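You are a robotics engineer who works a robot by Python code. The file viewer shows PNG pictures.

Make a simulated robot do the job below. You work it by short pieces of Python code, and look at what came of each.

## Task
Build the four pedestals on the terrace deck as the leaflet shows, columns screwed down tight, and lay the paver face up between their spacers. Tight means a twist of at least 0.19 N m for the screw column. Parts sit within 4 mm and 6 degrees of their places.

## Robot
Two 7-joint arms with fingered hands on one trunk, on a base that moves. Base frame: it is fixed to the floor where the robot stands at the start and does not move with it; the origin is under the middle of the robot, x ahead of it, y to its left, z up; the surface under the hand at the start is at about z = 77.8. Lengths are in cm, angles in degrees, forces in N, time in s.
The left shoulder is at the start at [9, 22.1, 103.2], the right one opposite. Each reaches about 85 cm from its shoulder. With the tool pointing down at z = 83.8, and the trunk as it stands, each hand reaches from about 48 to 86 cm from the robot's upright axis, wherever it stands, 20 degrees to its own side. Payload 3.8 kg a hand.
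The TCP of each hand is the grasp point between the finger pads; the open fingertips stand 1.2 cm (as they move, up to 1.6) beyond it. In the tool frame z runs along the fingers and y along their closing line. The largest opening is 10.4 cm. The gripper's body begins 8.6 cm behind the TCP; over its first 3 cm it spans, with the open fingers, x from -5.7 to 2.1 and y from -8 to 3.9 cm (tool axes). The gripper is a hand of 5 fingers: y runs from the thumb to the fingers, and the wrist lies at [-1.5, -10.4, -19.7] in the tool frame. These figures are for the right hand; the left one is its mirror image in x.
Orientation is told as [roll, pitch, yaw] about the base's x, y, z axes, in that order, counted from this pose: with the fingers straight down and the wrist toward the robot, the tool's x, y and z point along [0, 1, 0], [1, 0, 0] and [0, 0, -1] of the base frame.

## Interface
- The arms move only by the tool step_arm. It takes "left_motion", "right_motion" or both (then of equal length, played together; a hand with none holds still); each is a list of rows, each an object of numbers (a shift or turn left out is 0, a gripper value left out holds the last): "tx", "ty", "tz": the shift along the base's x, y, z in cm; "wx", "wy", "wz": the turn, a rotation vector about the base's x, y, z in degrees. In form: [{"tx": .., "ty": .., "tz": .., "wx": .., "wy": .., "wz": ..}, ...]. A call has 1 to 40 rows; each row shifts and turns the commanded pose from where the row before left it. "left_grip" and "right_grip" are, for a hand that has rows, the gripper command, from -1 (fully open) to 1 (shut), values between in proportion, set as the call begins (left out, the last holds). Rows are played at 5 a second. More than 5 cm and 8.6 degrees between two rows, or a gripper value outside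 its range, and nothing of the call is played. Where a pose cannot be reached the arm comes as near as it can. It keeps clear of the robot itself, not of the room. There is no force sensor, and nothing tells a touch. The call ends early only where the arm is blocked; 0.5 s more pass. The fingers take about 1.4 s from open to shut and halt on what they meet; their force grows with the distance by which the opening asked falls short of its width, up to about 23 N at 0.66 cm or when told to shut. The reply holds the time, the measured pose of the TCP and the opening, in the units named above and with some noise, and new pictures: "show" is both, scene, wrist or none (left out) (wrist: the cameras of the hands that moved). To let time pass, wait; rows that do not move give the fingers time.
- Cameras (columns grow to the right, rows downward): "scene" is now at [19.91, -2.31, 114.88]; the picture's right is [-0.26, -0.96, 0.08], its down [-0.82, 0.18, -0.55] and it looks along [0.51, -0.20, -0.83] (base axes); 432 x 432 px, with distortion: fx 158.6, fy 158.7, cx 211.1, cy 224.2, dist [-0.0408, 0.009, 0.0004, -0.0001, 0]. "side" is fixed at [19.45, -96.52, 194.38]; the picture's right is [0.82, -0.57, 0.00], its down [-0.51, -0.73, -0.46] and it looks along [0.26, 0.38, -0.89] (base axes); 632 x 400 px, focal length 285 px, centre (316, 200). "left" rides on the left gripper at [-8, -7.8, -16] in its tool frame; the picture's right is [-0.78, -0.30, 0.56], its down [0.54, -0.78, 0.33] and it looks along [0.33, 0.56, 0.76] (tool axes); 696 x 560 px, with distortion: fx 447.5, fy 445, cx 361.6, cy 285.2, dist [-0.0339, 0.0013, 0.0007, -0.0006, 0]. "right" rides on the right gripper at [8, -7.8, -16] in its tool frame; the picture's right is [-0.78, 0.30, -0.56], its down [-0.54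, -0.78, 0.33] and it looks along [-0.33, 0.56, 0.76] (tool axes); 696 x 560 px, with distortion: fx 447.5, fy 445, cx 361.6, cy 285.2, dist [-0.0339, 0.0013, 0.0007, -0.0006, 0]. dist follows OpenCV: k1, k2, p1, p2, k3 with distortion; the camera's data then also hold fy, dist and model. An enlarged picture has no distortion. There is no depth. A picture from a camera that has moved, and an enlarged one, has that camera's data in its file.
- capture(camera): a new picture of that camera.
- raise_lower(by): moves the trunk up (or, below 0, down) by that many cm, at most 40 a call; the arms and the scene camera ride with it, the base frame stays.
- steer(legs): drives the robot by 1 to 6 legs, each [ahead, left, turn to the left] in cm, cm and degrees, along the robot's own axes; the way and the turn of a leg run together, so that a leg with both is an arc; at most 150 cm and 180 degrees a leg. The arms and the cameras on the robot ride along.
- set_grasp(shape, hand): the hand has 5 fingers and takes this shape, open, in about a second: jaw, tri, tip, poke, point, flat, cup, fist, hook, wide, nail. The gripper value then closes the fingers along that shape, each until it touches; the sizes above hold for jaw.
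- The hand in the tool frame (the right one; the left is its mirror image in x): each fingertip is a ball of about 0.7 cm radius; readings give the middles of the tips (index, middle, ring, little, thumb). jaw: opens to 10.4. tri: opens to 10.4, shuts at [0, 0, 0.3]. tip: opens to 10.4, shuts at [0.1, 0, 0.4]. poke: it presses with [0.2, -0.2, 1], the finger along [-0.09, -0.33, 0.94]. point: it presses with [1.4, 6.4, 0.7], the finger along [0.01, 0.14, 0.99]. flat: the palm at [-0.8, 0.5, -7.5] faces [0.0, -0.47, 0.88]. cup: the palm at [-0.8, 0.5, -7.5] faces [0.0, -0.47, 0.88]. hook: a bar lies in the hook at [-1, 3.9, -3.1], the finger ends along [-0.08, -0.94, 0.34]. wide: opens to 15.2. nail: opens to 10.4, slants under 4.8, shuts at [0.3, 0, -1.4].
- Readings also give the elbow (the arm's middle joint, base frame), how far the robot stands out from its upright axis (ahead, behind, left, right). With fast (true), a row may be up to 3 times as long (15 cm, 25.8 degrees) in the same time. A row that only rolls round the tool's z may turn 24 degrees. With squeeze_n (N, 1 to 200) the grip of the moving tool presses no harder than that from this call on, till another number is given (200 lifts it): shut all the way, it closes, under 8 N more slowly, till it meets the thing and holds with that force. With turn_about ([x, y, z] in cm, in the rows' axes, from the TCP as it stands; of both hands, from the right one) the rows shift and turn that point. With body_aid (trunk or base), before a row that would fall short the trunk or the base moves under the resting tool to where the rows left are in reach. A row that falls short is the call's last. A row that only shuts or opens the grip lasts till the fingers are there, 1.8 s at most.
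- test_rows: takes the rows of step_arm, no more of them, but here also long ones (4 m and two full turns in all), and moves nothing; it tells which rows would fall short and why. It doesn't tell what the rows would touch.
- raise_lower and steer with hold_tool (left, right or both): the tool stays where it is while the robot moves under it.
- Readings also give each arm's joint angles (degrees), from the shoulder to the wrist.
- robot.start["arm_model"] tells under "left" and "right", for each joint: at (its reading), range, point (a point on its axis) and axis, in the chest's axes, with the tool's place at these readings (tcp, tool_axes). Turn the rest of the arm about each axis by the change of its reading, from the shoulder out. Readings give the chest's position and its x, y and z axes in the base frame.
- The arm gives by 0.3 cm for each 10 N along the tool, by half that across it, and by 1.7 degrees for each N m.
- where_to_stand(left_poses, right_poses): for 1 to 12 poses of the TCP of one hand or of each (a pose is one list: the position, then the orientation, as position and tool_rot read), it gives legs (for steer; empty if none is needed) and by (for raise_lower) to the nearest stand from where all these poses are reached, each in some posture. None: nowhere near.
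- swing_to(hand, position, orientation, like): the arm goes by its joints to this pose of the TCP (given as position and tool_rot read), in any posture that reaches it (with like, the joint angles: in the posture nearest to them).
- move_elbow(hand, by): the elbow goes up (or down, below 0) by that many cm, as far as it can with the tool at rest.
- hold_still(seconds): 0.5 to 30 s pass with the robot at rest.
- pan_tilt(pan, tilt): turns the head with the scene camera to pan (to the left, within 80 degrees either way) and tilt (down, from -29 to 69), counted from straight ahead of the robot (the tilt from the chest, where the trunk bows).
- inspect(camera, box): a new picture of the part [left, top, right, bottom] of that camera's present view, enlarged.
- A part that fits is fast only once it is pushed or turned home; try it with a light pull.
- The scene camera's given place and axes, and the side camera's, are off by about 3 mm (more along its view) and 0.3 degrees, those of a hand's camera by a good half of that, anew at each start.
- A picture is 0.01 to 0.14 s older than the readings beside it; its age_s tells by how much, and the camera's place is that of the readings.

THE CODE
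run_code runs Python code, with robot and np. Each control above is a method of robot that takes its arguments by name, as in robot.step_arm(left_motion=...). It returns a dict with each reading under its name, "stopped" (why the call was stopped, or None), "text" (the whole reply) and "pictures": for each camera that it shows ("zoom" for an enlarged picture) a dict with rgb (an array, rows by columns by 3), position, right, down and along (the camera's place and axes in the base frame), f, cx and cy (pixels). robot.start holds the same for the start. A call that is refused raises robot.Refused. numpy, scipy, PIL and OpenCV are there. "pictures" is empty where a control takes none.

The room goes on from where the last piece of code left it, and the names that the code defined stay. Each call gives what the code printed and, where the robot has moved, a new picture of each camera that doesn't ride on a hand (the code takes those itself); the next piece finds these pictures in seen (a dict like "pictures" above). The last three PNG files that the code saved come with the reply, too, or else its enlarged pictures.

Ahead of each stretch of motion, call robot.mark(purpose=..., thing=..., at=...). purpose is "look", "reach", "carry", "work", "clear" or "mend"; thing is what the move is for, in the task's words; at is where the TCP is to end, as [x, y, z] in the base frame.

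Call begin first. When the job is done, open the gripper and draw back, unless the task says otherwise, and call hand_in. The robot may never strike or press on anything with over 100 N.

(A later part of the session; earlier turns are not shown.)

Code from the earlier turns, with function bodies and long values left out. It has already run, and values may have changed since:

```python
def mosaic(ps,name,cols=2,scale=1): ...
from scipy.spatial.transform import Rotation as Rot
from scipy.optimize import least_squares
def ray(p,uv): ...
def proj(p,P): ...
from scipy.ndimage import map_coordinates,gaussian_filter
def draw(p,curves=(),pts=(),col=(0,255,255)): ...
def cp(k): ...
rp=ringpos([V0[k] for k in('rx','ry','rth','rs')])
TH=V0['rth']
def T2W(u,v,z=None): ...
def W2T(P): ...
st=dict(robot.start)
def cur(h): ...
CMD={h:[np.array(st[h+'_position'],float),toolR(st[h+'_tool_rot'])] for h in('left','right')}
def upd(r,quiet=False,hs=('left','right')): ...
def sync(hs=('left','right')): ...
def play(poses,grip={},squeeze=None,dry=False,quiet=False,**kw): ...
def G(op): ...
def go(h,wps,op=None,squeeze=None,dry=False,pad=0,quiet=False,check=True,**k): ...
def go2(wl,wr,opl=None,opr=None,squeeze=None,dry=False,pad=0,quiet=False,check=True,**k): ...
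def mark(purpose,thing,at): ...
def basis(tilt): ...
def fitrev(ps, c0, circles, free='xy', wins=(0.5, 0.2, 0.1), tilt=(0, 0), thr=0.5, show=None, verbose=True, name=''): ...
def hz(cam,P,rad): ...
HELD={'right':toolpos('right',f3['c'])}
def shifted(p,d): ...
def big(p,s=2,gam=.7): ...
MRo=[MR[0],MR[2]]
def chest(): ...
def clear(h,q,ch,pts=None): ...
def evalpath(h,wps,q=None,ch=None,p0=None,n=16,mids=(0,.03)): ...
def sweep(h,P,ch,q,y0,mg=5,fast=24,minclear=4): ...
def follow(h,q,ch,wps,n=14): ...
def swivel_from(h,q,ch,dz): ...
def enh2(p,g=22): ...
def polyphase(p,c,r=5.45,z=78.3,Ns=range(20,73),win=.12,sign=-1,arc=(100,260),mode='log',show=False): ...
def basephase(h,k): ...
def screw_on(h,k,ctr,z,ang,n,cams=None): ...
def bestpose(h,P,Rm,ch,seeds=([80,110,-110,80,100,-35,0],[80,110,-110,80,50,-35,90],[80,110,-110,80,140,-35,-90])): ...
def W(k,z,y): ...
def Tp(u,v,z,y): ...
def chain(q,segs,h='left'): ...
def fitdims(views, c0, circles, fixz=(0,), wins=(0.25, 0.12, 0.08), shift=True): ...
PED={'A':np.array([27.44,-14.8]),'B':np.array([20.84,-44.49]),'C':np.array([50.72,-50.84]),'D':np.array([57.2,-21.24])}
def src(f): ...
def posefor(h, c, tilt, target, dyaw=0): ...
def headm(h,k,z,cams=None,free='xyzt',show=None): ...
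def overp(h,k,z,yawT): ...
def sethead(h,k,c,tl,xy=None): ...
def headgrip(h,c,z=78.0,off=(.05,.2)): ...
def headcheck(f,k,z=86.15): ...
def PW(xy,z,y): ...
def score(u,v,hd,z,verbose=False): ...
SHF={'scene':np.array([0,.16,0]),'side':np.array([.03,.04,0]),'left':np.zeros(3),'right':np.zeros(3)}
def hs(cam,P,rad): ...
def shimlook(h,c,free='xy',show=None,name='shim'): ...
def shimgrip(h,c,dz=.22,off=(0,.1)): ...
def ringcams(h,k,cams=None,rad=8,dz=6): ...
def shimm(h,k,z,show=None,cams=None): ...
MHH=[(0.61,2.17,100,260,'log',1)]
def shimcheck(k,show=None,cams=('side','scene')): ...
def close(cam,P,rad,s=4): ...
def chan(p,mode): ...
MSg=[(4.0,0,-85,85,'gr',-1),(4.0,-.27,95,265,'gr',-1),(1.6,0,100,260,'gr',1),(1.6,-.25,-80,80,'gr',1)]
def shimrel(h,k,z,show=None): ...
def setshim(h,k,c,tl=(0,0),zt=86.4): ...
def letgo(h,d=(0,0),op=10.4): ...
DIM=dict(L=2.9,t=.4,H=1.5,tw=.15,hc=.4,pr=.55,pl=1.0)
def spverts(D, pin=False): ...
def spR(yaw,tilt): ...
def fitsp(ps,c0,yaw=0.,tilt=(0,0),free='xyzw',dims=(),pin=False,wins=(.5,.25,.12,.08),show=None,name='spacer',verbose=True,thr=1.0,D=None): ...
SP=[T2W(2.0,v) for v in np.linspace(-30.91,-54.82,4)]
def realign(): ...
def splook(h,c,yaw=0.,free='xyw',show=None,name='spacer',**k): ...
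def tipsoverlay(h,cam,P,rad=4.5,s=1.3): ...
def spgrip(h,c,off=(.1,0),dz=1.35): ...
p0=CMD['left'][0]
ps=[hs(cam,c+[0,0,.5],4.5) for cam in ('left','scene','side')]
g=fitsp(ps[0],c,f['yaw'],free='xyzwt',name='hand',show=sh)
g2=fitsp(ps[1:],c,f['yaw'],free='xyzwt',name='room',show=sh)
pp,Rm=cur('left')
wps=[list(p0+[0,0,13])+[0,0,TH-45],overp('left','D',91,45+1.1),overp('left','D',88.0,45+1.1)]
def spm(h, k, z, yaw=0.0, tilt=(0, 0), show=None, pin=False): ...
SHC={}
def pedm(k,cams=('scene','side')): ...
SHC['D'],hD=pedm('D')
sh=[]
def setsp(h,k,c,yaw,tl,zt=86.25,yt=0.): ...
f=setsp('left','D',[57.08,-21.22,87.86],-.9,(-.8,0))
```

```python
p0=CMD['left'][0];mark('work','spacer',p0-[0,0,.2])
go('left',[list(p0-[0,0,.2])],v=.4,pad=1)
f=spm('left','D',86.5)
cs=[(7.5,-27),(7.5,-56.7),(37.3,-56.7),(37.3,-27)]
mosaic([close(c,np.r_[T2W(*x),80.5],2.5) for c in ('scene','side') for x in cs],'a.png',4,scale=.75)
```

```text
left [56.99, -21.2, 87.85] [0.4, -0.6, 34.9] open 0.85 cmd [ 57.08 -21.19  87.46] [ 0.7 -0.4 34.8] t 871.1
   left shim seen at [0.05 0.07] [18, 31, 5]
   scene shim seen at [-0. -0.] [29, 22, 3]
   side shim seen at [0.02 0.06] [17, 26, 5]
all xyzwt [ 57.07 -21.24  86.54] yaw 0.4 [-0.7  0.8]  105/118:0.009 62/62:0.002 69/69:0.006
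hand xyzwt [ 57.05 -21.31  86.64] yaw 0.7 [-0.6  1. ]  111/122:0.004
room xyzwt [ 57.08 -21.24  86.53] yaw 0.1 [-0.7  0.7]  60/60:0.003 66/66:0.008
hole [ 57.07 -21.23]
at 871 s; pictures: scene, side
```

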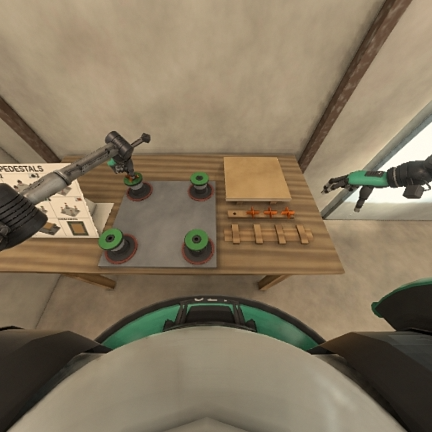

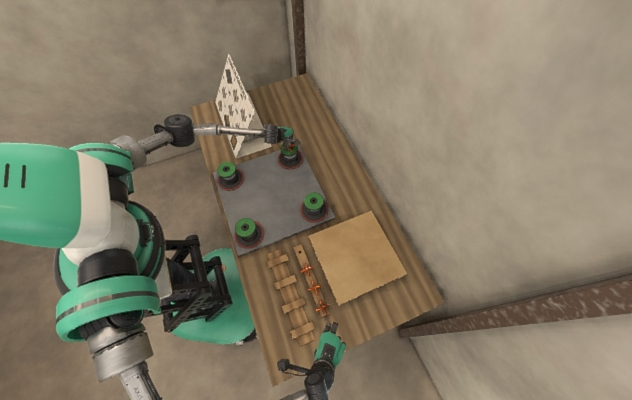

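View /workdir/runs/start0/a.png

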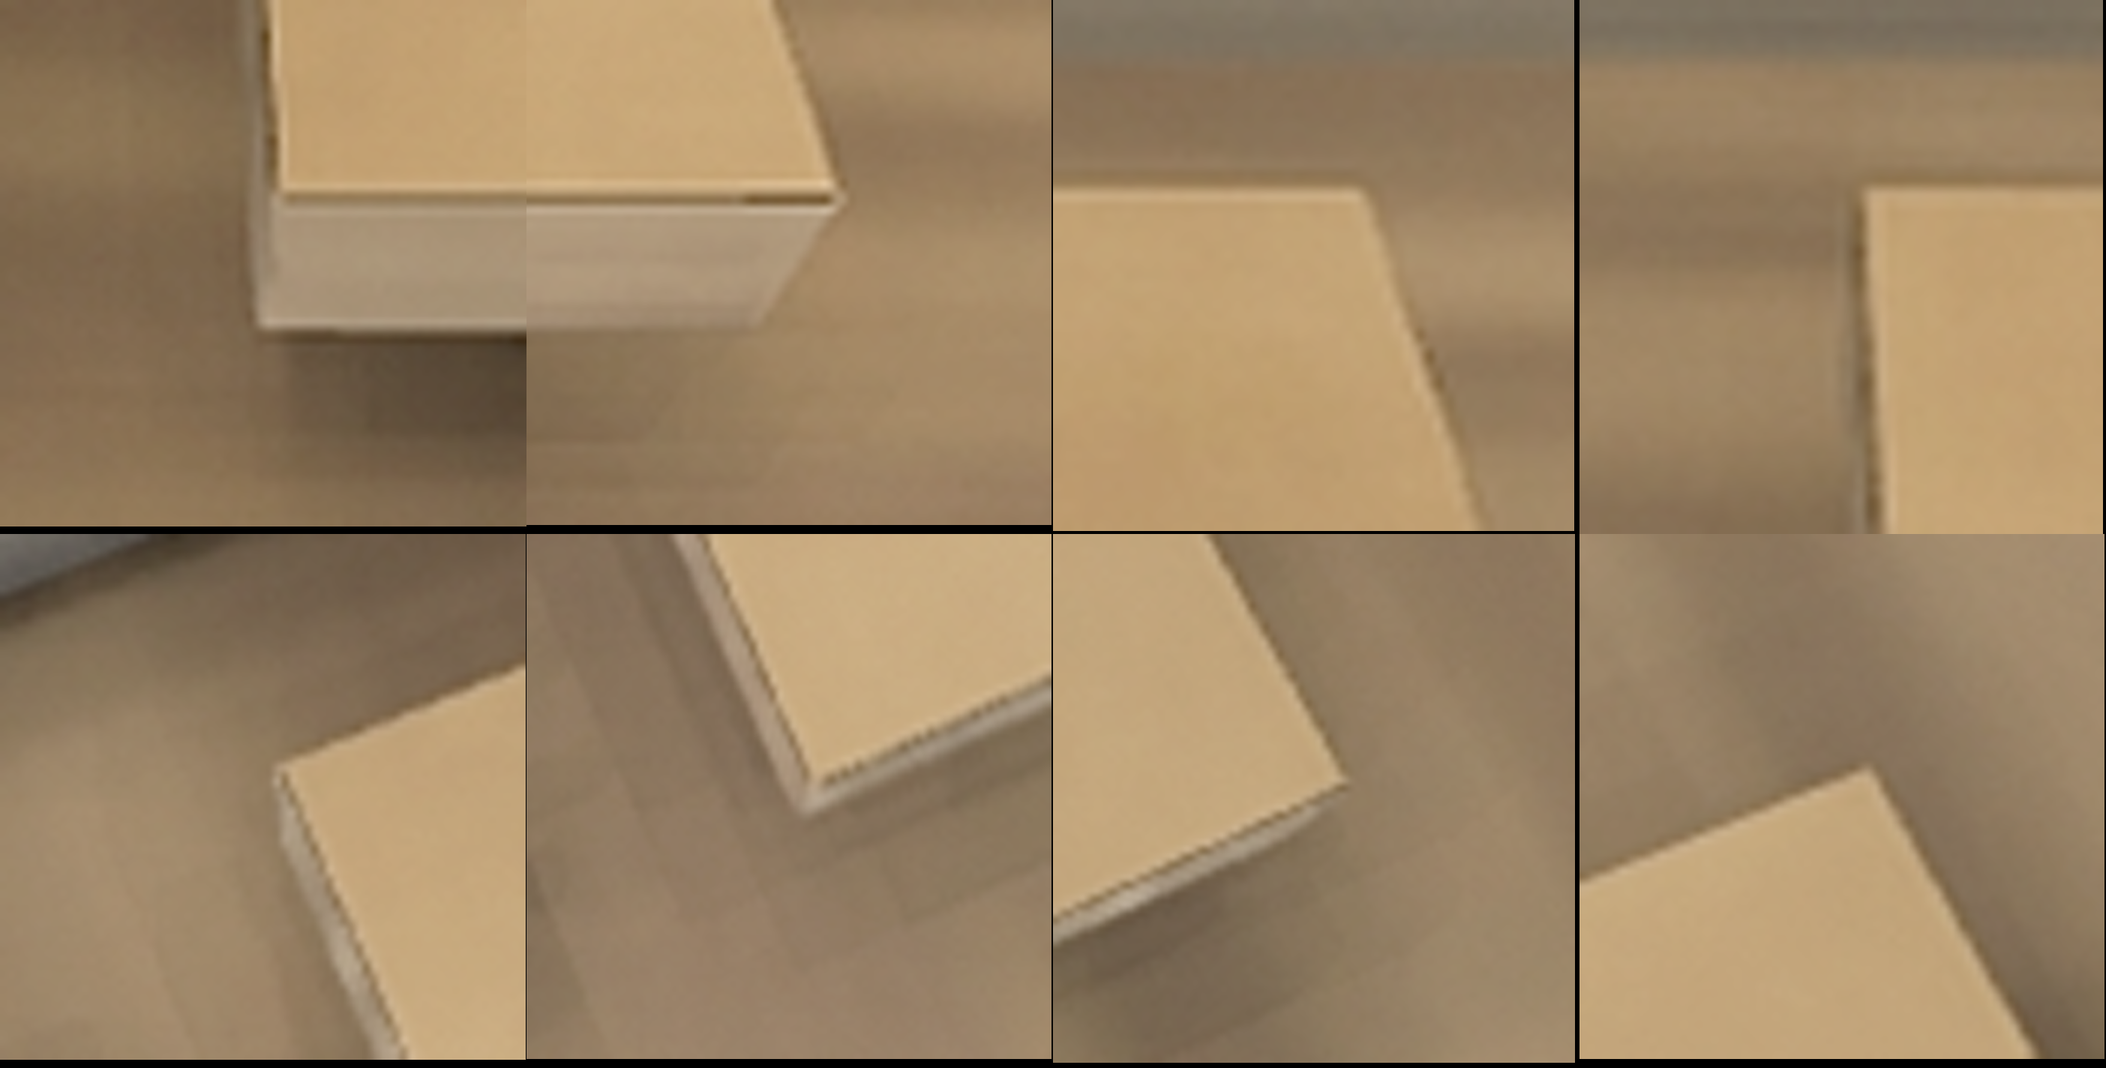

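```python
def pavR(yaw,tilt=(0,0)): return basis(tilt)@Rot.from_euler('z',TH+yaw,degrees=True).as_matrix()
def pavviews(c,yaw,S=29.7,cams=('scene','side'),rad=6,tilt=(0,0)):
    Rm=pavR(yaw,tilt);return [hs(cam,np.array(c)+Rm@[a*(S/2-3),b*(S/2-3),0],rad) for cam in cams for a in(-1,1) for b in(-1,1)]
def fitpav(ps,c0,yaw=0.,S=29.7,tilt=(0,0),free='xyzwS',wins=(.6,.25,.12),show=None,name='paver',skip=None):
    c=np.array(c0,float);tilt=np.array(tilt,float)
    gs=[gaussian_filter(p['rgb'][...,0]*1.5+p['rgb'][...,1]*.5-p['rgb'][...,2]*1.5,1.0) for p in ps]
    NS=np.array([[1,0,0],[0,1,0],[-1,0,0],[0,-1,0]],float)
    def un(x):
        cc=c.copy();cc[:2]=x[:2];i=2;yy=yaw;tt=tilt;ss=S
        if 'z' in free: cc[2]=x[i];i+=1
        if 'w' in free: yy=x[i];i+=1
        if 't' in free: tt=x[i:i+2];i+=2
        if 'S' in free: ss=x[i]
        return cc,yy,np.array(tt),ss
    for win in wins:
        E=[];Rm=pavR(yaw,tilt);ts=np.linspace(-win,win,41)
        for j,(p,g) in enumerate(zip(ps,gs)):
            H_,W_=g.shape
            for e,n in enumerate(NS):
                t=np.array([-n[1],n[0],0])
                for s in np.arange(-S/2+.4,S/2-.3,.35):
                    L=n*S/2+t*s
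                    X=c+(L+np.outer(ts,n))@Rm.T
                    if (X[0]-p['position'])@np.array(p['along'])<3: continue
                    uv=proj(p,X)
                    if uv.min()<2 or uv[:,0].max()>W_-3 or uv[:,1].max()>H_-3: continue
                    v=map_coordinates(g,[uv[:,1],uv[:,0]],order=1);dd=gaussian_filter(-np.gradient(v)/(np.linalg.norm(uv[-1]-uv[0])/40),1.);i=int(np.argmax(dd))
                    if i<2 or i>38 or dd[i]<2: continue
                    ins=proj(p,(c+Rm@(L+n*(ts[i]-.3)))[None])[0].round().astype(int)
                    if not(0<=ins[0]<W_ and 0<=ins[1]<H_): continue
                    r_,g_,b_=p['rgb'][ins[1],ins[0]].astype(float)
                    if not(r_>90 and r_>g_>b_ and (r_-b_)/r_>.3): continue
                    lo=hi=i
                    while lo>0 and dd[lo-1]>dd[i]*.6: lo-=1
                    while hi<40 and dd[hi+1]>dd[i]*.6: hi+=1
                    w=dd[lo:hi+1]-dd[i]*.6;x=(uv[lo:hi+1]*w[:,None]).sum(0)/w.sum();E.append((j,e,x,np.array(p['position']),ray(p,x)[0]))
        J=np.array([e[0] for e in E]);K=np.array([e[1] for e in E]);O=np.array([e[3] for e in E]);V=np.array([e[4] for e in E])
        def f(x):
            cc,yy,tt,ss=un(x);Rm=pavR(yy,tt);o=(O-cc)@Rm;v=V@Rm;X=o-v*(o[:,2]/v[:,2])[:,None];return (X*NS[K]).sum(1)-ss/2
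        x0=list(c[:2])+([c[2]] if 'z' in free else [])+([yaw] if 'w' in free else [])+(list(tilt) if 't' in free else [])+([S] if 'S' in free else [])
        s=least_squares(f,x0,loss='cauchy',f_scale=max(.03,win/6));r=f(s.x);c,yaw,tilt,S=un(s.x)
    print(name,free,'T',W2T(c[:2]).round(2),'z',round(c[2],2),'yaw',round(yaw,2),tilt.round(2) if 't' in free else '','S',round(S,3))
    cams={}
    for j,p in enumerate(ps): cams.setdefault(tuple(np.round(np.array(p['position'])/3)),[]).append(j)
    for js in cams.values(): print('    ',' '.join('%s %d:%.3f'%('+u +v -u -v'.split()[e],m.sum(),np.median(r[m])) for e in range(4) for m in [np.isin(J,js)&(K==e)] if m.any()))
    if show is not None:
        Rm=pavR(yaw,tilt);C=[c+(n*S/2+np.outer(np.linspace(-S/2,S/2,200),[-n[1],n[0],0]))@Rm.T for n in NS]
        for j,p in enumerate(ps): show.append(draw(p,C,[np.array([e[2] for e in E if e[0]==j]).reshape(-1,2)]))
    return dict(c=c,yaw=yaw,tilt=tilt,S=S,ps=ps)
c0=np.r_[T2W(22.4,-41.85),81.45];ps=pavviews(c0,0);sh=[]
PV=fitpav(ps,c0,show=sh);mosaic(sh,'a.png',4,.8)
for q in (ps[:4],ps[4:]): fitpav(q,PV['c'],PV['yaw'],free='xywS',wins=(.25,.12))
```

```text
paver xyzwS T [ 22.46 -41.85] z 81.48 yaw 0.01  S 29.652
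     +u 95:-0.001 +v 163:-0.008 -u 109:0.006 -v 164:-0.002
     +u 103:0.001 +v 155:0.011 -u 97:-0.006 -v 145:0.002
paver xywS T [ 22.46 -41.86] z 81.48 yaw 0.02  S 29.646
     +u 99:0.004 +v 163:-0.001 -u 109:0.003 -v 164:-0.003
paver xywS T [ 22.47 -41.85] z 81.48 yaw -0.0  S 29.657
     +u 103:-0.004 +v 155:0.004 -u 97:-0.005 -v 145:0.004
at 871 s; pictures: none, as the robot has not moved
```

```python
def spletgo(h,op=3.4):
    p0,Rm=CMD[h];dz=max(0,st[h+'_position'][2]-p0[2]-.05)
    play({h:[(p0+[0,0,dz*.6],Rm)]+[(p0+[0,0,dz],Rm)]*3},{h:G(op)},check=False);print(st[h+'_fingertips'])
mark('clear','spacer',PW(PED['D'],92,45))
spletgo('left')
assert st['left_opening']>2.8
mark('reach','spacer',PW(SP[1],78.8,-45))
go('left',[list(CMD['left'][0]+[0,0,6])+[0,0,TH+45],Tp(5,-10,94,0),PW(SP[1]+[.2,-.15],91,-45),PW(SP[1]+[.2,-.15],81.3,-45)],v=4,blend=3.5,pad=1)
sh=[];f=splook('left',np.r_[SP[1]+[.2,-.15],77.48],show=sh)
def spcheck(k,show=None,cams=('scene','side')):
    PS=[hs(c,np.r_[PED[k],87],5) for c in cams]
    g=fitsp(PS,np.r_[PED[k],86.52],free='xyzwt',show=show,name='spacer on '+k);print('   T',W2T(g['c'][:2]).round(2));return g
spcheck('D',sh);mosaic(sh,'a.png',3)
```

```text
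left [56.95, -21.22, 87.88] [0.6, -0.3, 34.8] open 3.33 cmd [ 57.08 -21.19  87.8 ] [ 0.7 -0.4 34.8] t 872.3
[[-0.04, 2.51, 0.42], [0.84, -0.55, -5.32], [2.55, -0.61, -6.1], [3.68, -0.79, -6.59], [0.03, -2.39, 0.27]]
left [32.95, -71.44, 81.26] [0.0, 0.1, -56.9] open 3.55 cmd [ 32.97 -71.39  81.3 ] [  0.    0.  -57.2] t 877.0
spacer xyw [ 33.   -71.46  77.48] yaw 0.0   131/152:0.004
spacer on D xyzwt [ 57.05 -21.23  86.57] yaw -0.1 [-0.5  0.3]  130/130:0.002 139/141:0.008
   T [15.16 15.13]
at 877 s; pictures: scene, side, a.png
```

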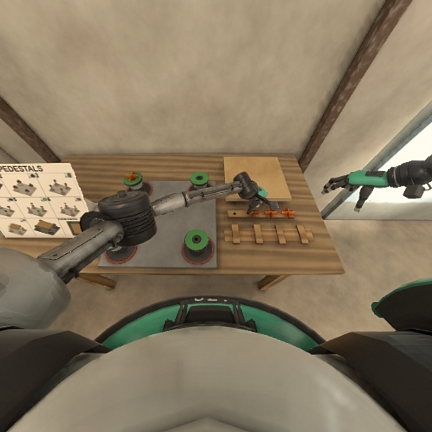

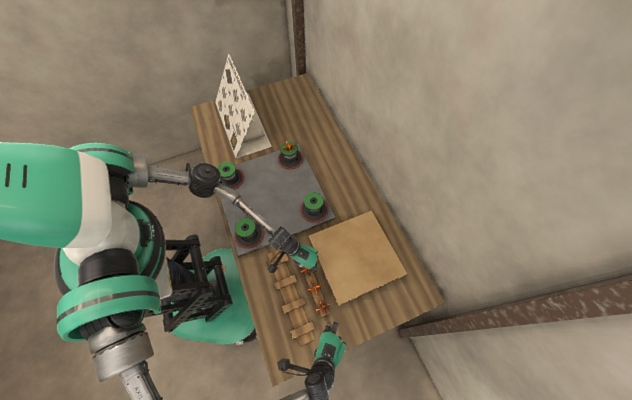

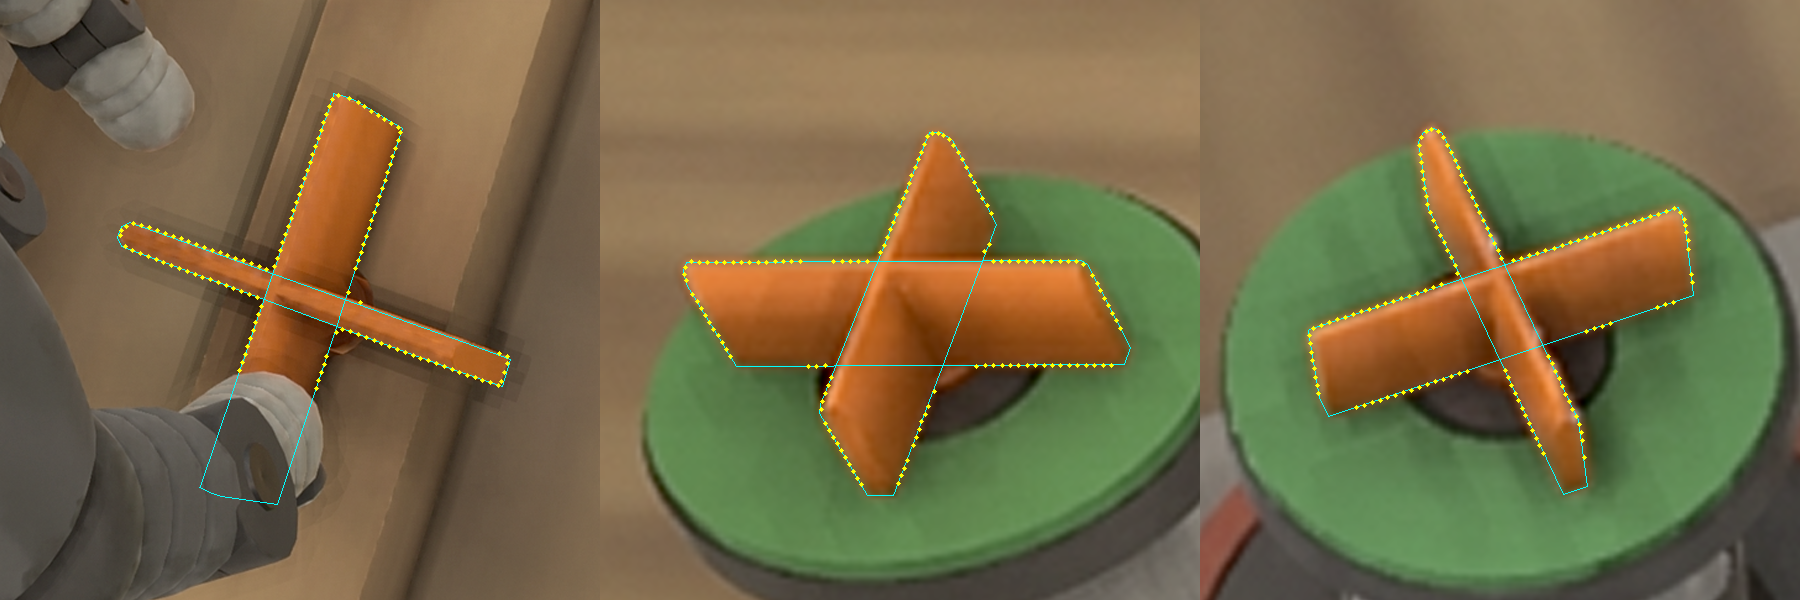

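```python
f=spgrip('left',f['c'],off=(.02,0),dz=1.35)
assert .4<st['left_opening']<1.3
mark('carry','spacer',PW(PED['A'],87.8,-45))
p0=CMD['left'][0];HELD['left']=np.array([-.03,0,1.3])
go('left',[list(p0+[0,0,1.3])],v=.7,acc=.3,vend=50,quiet=True)
wps=[list(p0+[0,0,13])+[0,0,TH-45],overp('left','A',91,-45),overp('left','A',88.0,-45)]
go('left',wps,v=3.5,acc=1.2,blend=3.5,pad=1)
print(clear('left',np.array(st['left_joint angles']),chest()))
sh=[];f=spm('left','A',87.9,show=sh,pin=True);mosaic(sh,'b.png',3)
def holes(f,k):
    for p in f['ps']:
        try: fitrev(p,np.r_[PED[k],84.26],MHH+[(1.39,2.19,0,360,'log',-1)],'xy',wins=(.15,.08),name='hole/boss')
        except Exception as e: print(e)
holes(f,'A')
```

```text
left [32.94, -71.39, 78.8] [-0.1, 0.0, -56.8] open 3.55 cmd [ 33.   -71.42  78.87] [  0.    0.  -57.2] t 878.4
before closing xyw [ 32.95 -71.49  77.48] yaw 0.0   141/148:0.009
[-0.05  0.09  1.32]
left [32.98, -71.38, 78.84] [-0.1, 0.0, -56.8] open 0.56 cmd [ 33.   -71.42  78.87] [  0.    0.  -57.2] t 880.7
 tips [[-0.1, 0.79, 0.43], [0.88, -0.28, -5.52], [2.36, -0.8, -6.25], [3.59, -0.77, -6.87], [0.05, -1.32, 0.28]]
gripped xyw [ 32.84 -71.4   77.48] yaw -2.9   129/130:0.007
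[-0.13 -0.06  1.36]
left [27.36, -14.78, 89.29] [0.0, 0.0, -57.2] open 0.68 cmd [ 27.57 -14.8   89.3 ] [  0.    0.  -57.2] t 887.2
(12.7, 'hand')
   left shim seen at [ 0.08 -0.08] [17, 31, 4]
   scene shim seen at [0.01 0.01] [31, 32, 8]
   side shim seen at [0.02 0.07] [21, 32, 8]
all xyzwt [ 27.23 -14.65  87.76] yaw -1.8 [-1.2  0. ]  95/119:0.020 89/89:0.003 82/83:0.005
hand xyzwt [ 27.07 -14.59  88.04] yaw -1.6 [-0.1  0.9]  122/122:0.003
room xyzwt [ 27.23 -14.68  87.8 ] yaw -2.0 [-0.8 -0.4]  92/92:0.004 84/85:0.002
hole [ 27.54123009 -14.81724495]
hole/boss xy [ 27.55 -14.8   84.26]  23/27:-0.007 45/51:0.003
hole/boss xy [ 27.55 -14.82  84.26]  34/34:0.005 42/50:-0.003
hole/boss xy [ 27.54 -14.77  84.26]  33/33:0.007 57/63:-0.000
at 887 s; pictures: scene, side, b.png
```

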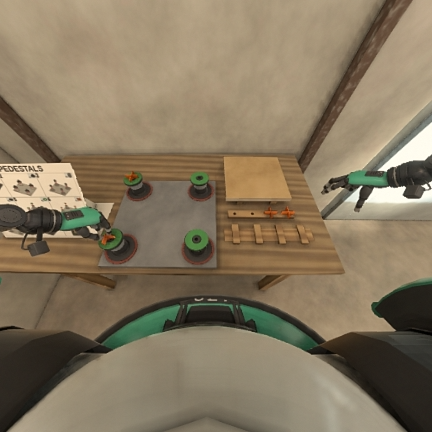

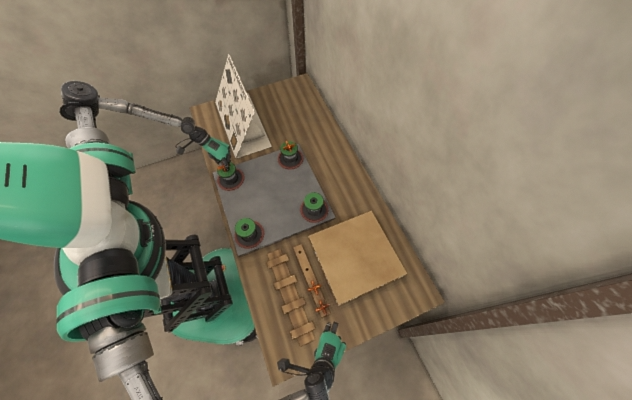

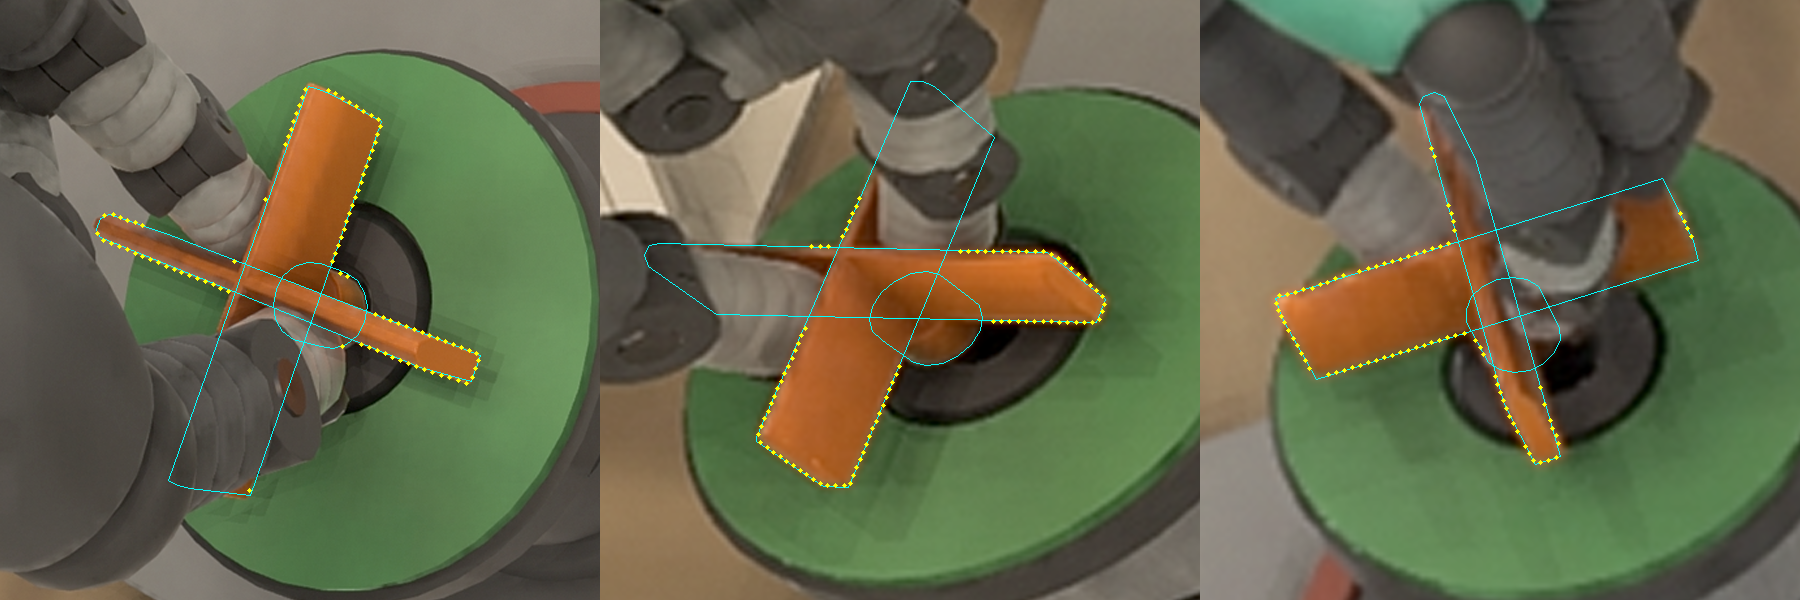

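View /workdir/runs/start0/b.png

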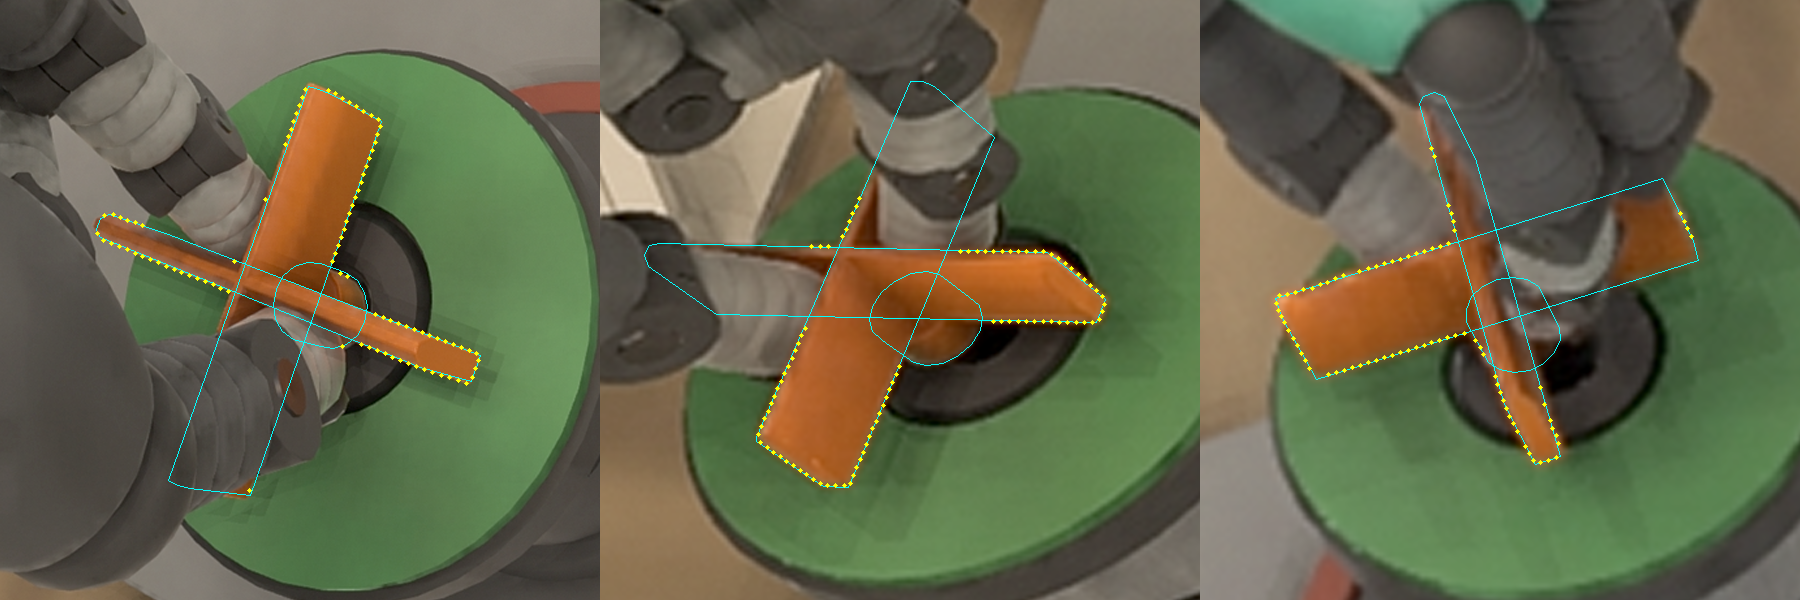

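```python
def spnear(h,k,c,yaw,tl,z=87.42):
    w1=posefor(h,c,tl,[*PED[k],z],dyaw=-yaw)
    go(h,[list(w1)],v=0.5,acc=.4,pad=1)
    sh=[];f=spm(h,k,z,show=sh,pin=True);mosaic(sh,'a.png',3);return f
f=spnear('left','A',[27.22,-14.67,87.83],-1.85,(-.7,0))
```

```text
left [27.88, -15.02, 88.86] [0.5, 0.6, -55.1] open 0.69 cmd [ 27.89 -14.95  88.89] [  0.4   0.6 -55.3] t 888.2
   left shim seen at [ 0.03 -0.05] [23, 37, 2]
   scene shim seen at [0.01 0.01] [30, 29, 10]
   side shim seen at [0.02 0.07] [23, 37, 6]
all xyzwt [ 27.64 -14.95  87.39] yaw 0.4 [-0.2  0.6]  116/121:0.012 92/92:0.003 80/81:0.006
hand xyzwt [ 27.56 -14.91  87.55] yaw 0.5 [0.6 1. ]  121/121:0.003
room xyzwt [ 27.66 -14.97  87.41] yaw -0.3 [-0.2 -0.4]  90/90:0.003 80/80:0.003
hole [ 27.54123009 -14.81724495]
at 888 s; pictures: scene, side, a.png
```

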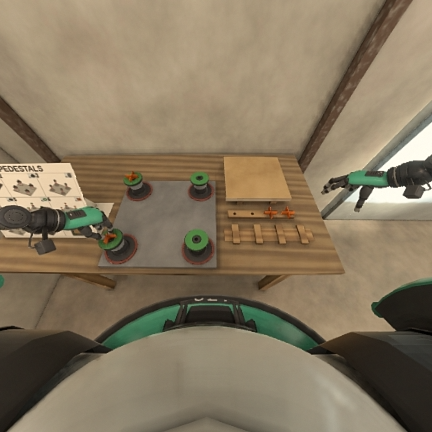

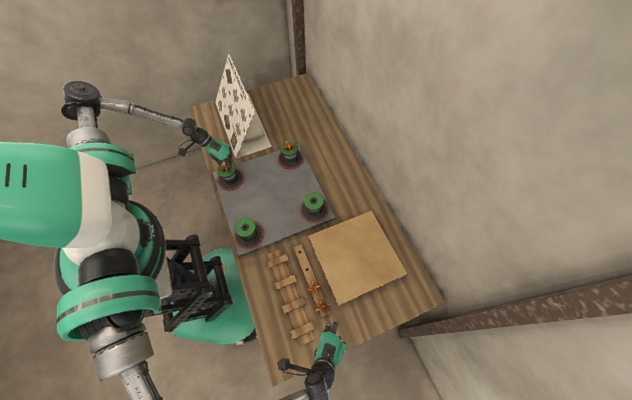

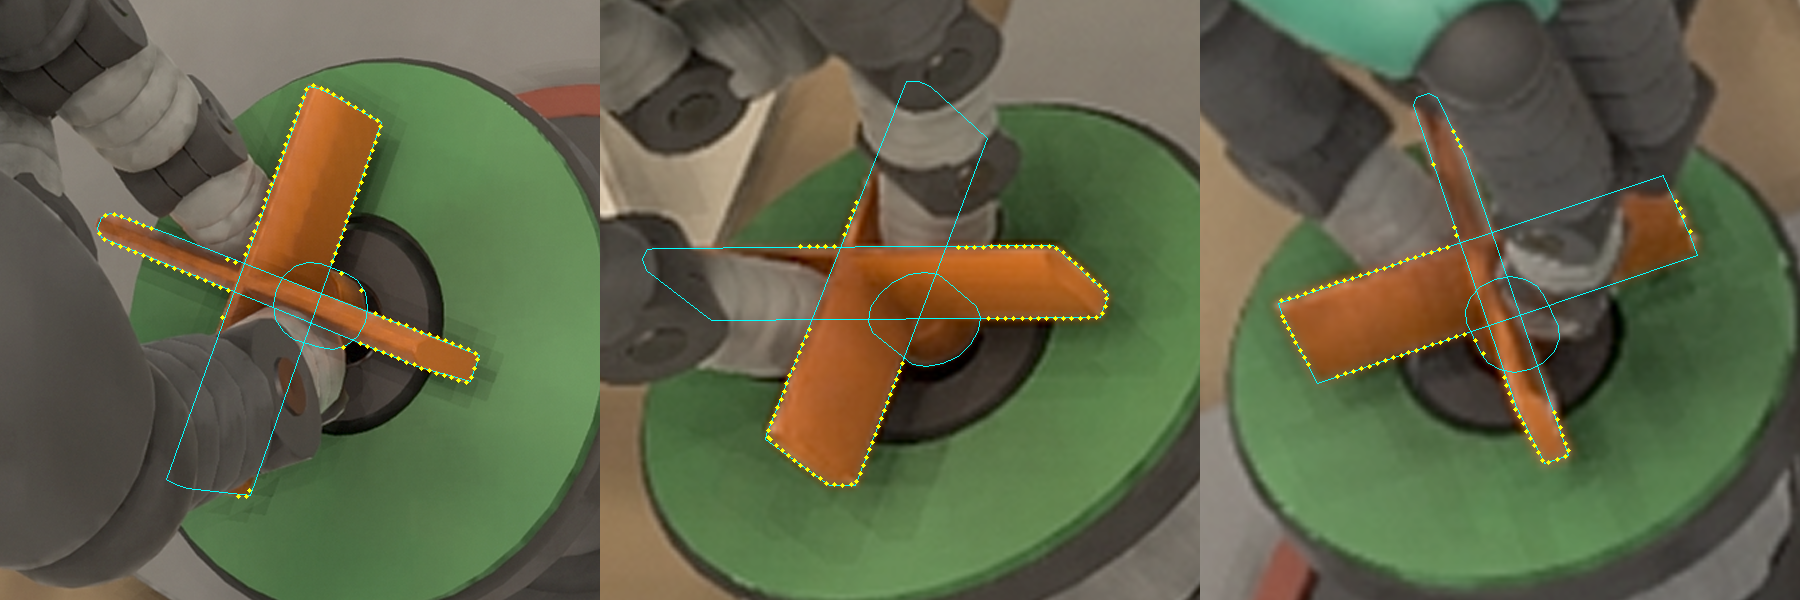

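```python
def spin(h,k,c,yaw,tl,out=(0,0),zt=86.2):
    o=T2W(*out)-T2W(0,0)
    ws=[posefor(h,c,tl,[*xy,z],dyaw=-yaw) for xy,z in ((PED[k],87.3),(PED[k],86.85),(PED[k]+o,zt))]
    mark('carry','spacer',ws[-1][:3])
    go(h,[list(w) for w in ws],v=0.3,acc=.3,blend=.05,pad=1)
    sh=[];f=spm(h,k,86.55,show=sh);mosaic(sh,'a.png',3);print(st[h+'_fingertips'],'T',W2T(f['c'][:2]).round(2));return f
f=spin('left','A',[27.64,-14.95,87.41],.1,(0,.2),out=(-.2,.05))
```

```text
left [27.52, -14.8, 87.95] [0.5, 0.4, -55.2] open 0.83 cmd [ 27.6  -14.73  87.68] [  0.5   0.5 -55.4] t 890.0
   left shim seen at [-0.05 -0.  ] [18, 32, 5]
   scene shim seen at [-0.06  0.05] [32, 25, 6]
   side shim seen at [-0.07  0.11] [20, 37, 6]
all xyzwt [ 27.48 -14.8   86.59] yaw 0.2 [-1.6 -1.3]  88/105:0.003 78/78:0.004 60/61:0.002
hand xyzwt [ 27.43 -14.78  86.7 ] yaw 0.4 [-0.8  0.7]  119/119:0.004
room xyzwt [ 27.44 -14.8   86.58] yaw 0.3 [-0.5 -0.3]  85/85:0.004 58/59:0.008
hole [ 27.54123009 -14.81724495]
[[-0.1, 0.85, 0.39], [0.83, -0.36, -5.75], [2.48, -0.48, -6.32], [3.7, -0.64, -6.84], [0.0, -1.32, 0.2]] T [-15.1   15.16]
at 890 s; pictures: scene, side, a.png
```

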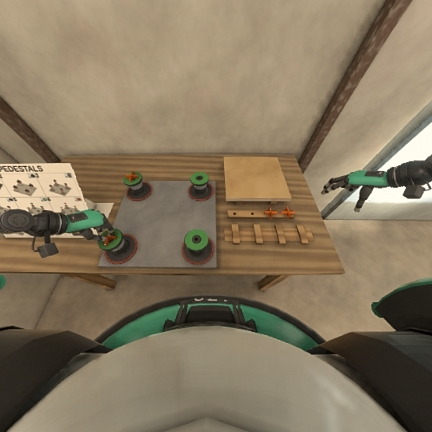

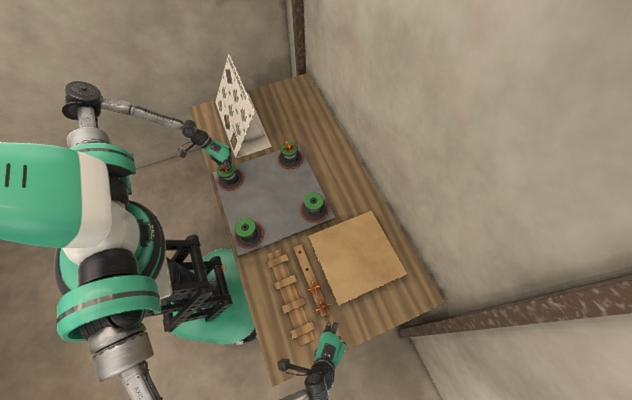

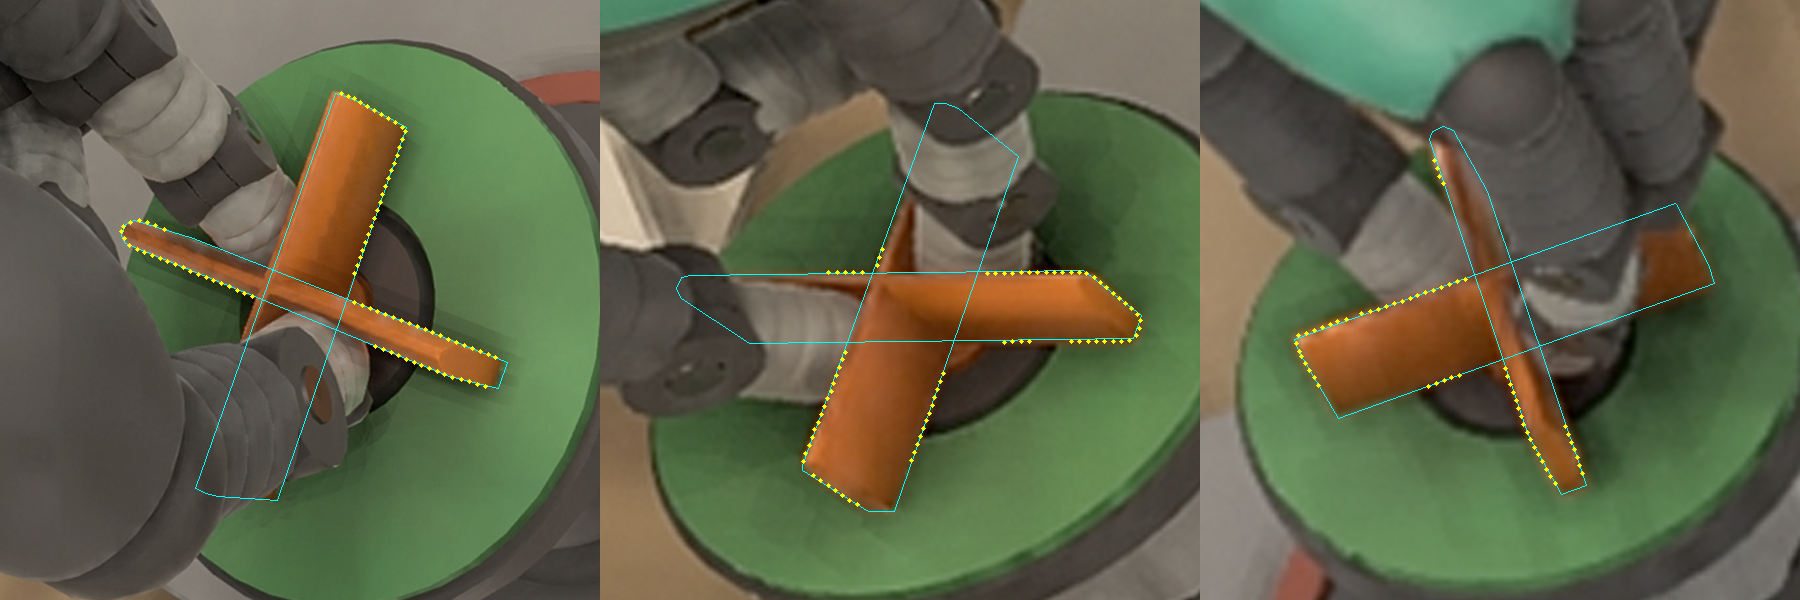

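```python
mark('clear','spacer',PW(PED['A'],95,-45))
spletgo('left')
assert st['left_opening']>2.8
mark('reach','spacer',PW(SP[2],78.8,45))
r=upd(robot.set_grasp(shape='tip',hand='right'),quiet=True);print(st['right_fingertips'])
sync(('right',))
go2([list(CMD['left'][0]+[0,0,5])+[0,0,TH-45],Tp(-10,10,97,-45)],[PW(SP[2]+[0,-.3],88,45),PW(SP[2]+[0,-.3],81.3,45)],opr=3.4,v=3.5,blend=3,pad=1)
print(st['right_fingertips'])
sh=[];f=splook('right',np.r_[SP[2]+[0,-.3],77.44],show=sh,wins=(.7,.4,.2,.1,.08));g=splook('right',f['c'],f['yaw'],'xyzw')
spcheck('A',sh);mosaic(sh+[tipsoverlay('right','right',np.r_[SP[2],80.5],4,1.07)],'a.png',4)
```

```text
left [27.59, -14.71, 88.01] [0.4, 0.6, -55.1] open 3.71 cmd [ 27.6  -14.73  87.9 ] [  0.5   0.5 -55.4] t 891.3
[[0.03, 2.47, 0.37], [0.87, -0.36, -4.92], [2.47, -0.56, -5.9], [3.62, -0.63, -6.63], [-0.01, -2.46, 0.33]]
[[0.0, 5.76, 0.16], [-0.9, -0.29, -4.5], [-2.47, -0.7, -5.46], [-3.55, -0.88, -6.14], [-0.01, -5.97, 0.2]]
left [31.28, -21.1, 97.08] [0.1, 0.2, -57.0] open 3.64 cmd [ 31.37 -20.93  97.  ] [  0.    0.  -57.2] t 895.1
right [30.95, -79.43, 81.33] [0.2, 0.0, 32.6] open 3.46 cmd [ 31.09 -79.33  81.3 ] [ 0.   0.  32.8] t 895.1
[[-0.04, 2.43, 0.48], [-0.88, -0.44, -4.66], [-2.47, -0.7, -5.46], [-3.55, -0.88, -6.14], [-0.01, -2.52, 0.35]]
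spacer xyw [ 31.25 -79.29  77.44] yaw 0.1   145/159:0.006
spacer xyzw [ 31.23 -79.28  77.47] yaw 0.1   148/160:0.004
spacer on A xyzwt [ 27.45 -14.8   86.6 ] yaw 0.8 [-0.5  0.1]  158/159:0.002 112/114:0.007
   T [-15.12  15.16]
at 895 s; pictures: scene, side
```

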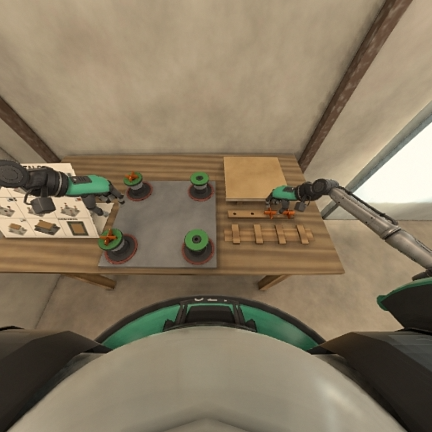

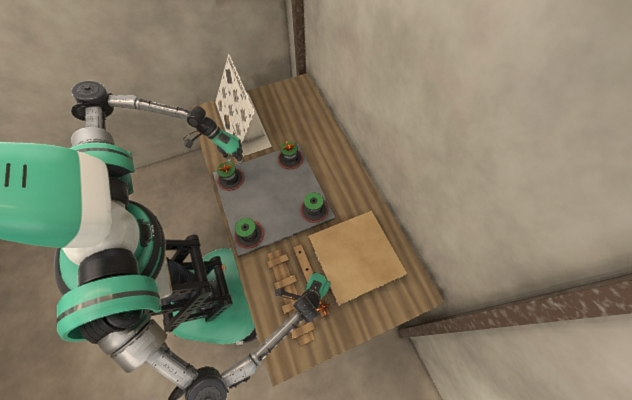

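View /workdir/runs/start0/a.png

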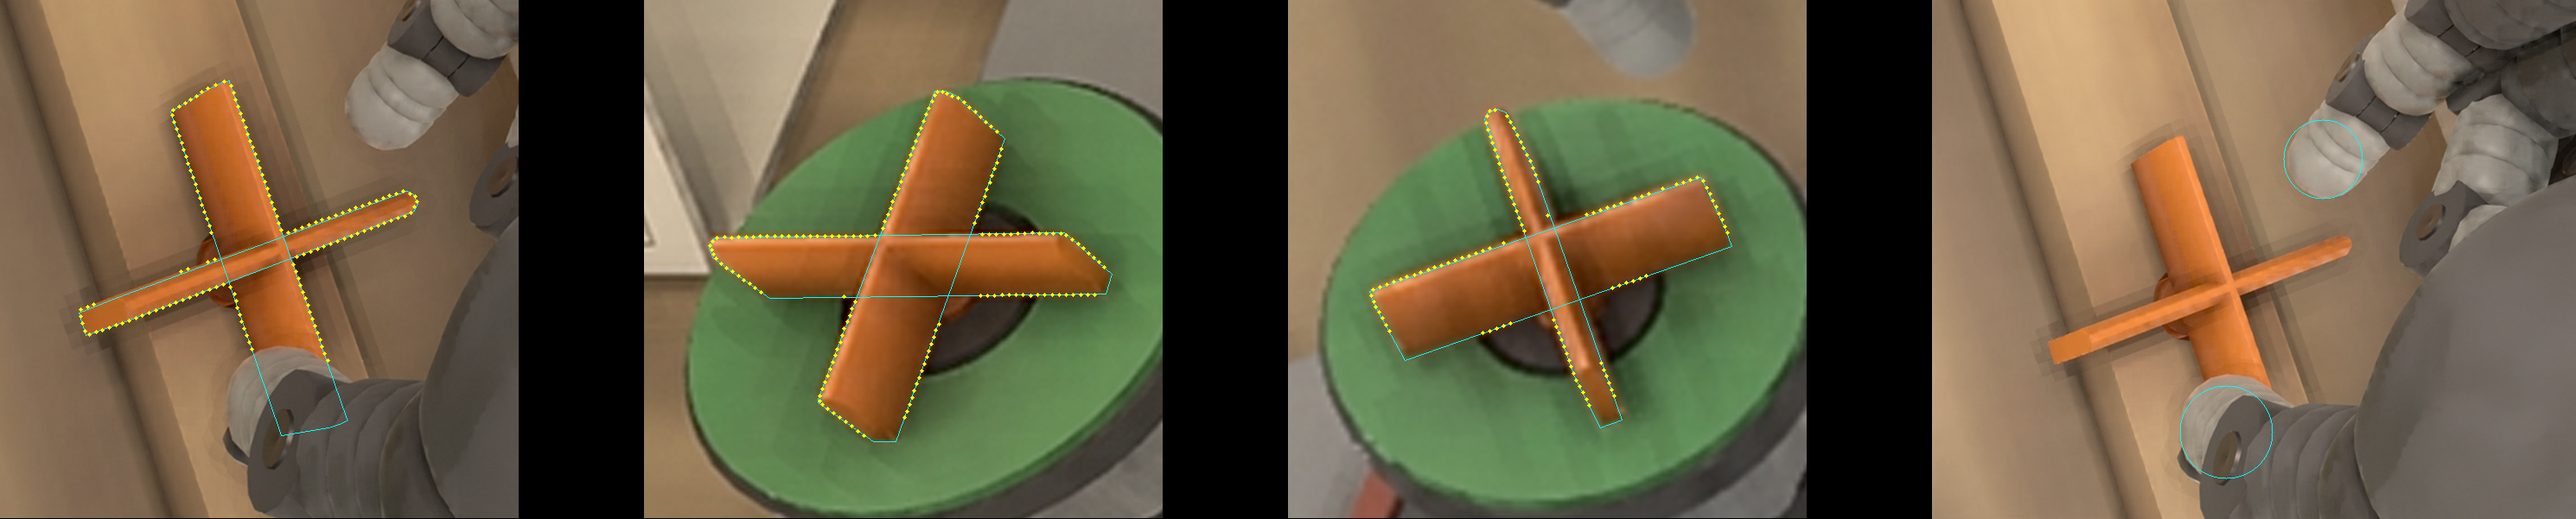

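```python
f=spgrip('right',f['c'],off=(.05,.03),dz=1.35)
assert .4<st['right_opening']<1.3
mark('carry','spacer',PW(PED['C'],87.8,45))
p0=CMD['right'][0];HELD['right']=np.array([.05,0,1.35])
go('right',[list(p0+[0,0,1.3])],v=.7,acc=.3,vend=50,quiet=True)
wps=[list(p0+[0,0,12])+[0,0,TH+45],overp('right','C',91,45),overp('right','C',87.9,45)]
go('right',wps,v=3.5,acc=1.2,blend=3.5,pad=1)
sh=[];f=spm('right','C',87.8,show=sh,pin=True);mosaic(sh,'b.png',3)
holes(f,'C')
```

```text
right [31.34, -79.43, 78.71] [0.2, 0.0, 32.6] open 3.46 cmd [ 31.39 -79.24  78.76] [ 0.   0.  32.8] t 897.3
before closing xyw [ 31.13 -79.24  77.44] yaw -0.0   151/154:-0.001
[ 0.27 -0.07  1.27]
right [31.36, -79.42, 78.68] [0.2, 0.0, 32.6] open 0.79 cmd [ 31.39 -79.24  78.76] [ 0.   0.  32.8] t 899.4
 tips [[0.18, 0.92, 0.45], [-0.86, -0.29, -5.38], [-2.5, -0.69, -6.13], [-3.59, -0.69, -6.81], [0.0, -1.2, 0.3]]
gripped xyw [ 31.23 -79.37  77.44] yaw 2.8   128/132:0.006
[ 0.11 -0.08  1.24]
right [50.6, -51.04, 89.34] [-0.1, 0.0, 32.7] open 0.64 cmd [ 50.67 -50.78  89.25] [ 0.   0.  32.8] t 904.7
   right shim seen at [-0.01 -0.  ] [22, 36, 4]
   scene shim seen at [0.01 0.  ] [20, 35, 15]
   side shim seen at [-0.05 -0.11] [4, 8, 0]
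all xyzwt [ 50.5  -50.9   87.79] yaw 1.9 [-0.3  2.9]  118/121:0.008 116/116:0.002 15/15:0.004
hand xyzwt [ 50.42 -50.89  87.94] yaw 2.3 [-0.2  2.5]  127/127:0.003
room xyzwt [ 50.5  -50.91  87.79] yaw 1.7 [-0.5  2.4]  114/114:0.002 16/16:0.005
hole [ 50.64311752 -50.73379798]
hole/boss xy [ 50.66 -50.74  84.26]  23/30:-0.002 46/53:0.005
hole/boss xy [ 50.65 -50.74  84.26]  15/18:0.019 61/62:-0.003
hole/boss xy [ 50.73 -50.74  84.26]  16/17:-0.001 10/17:0.005
at 905 s; pictures: scene, side, b.png
```

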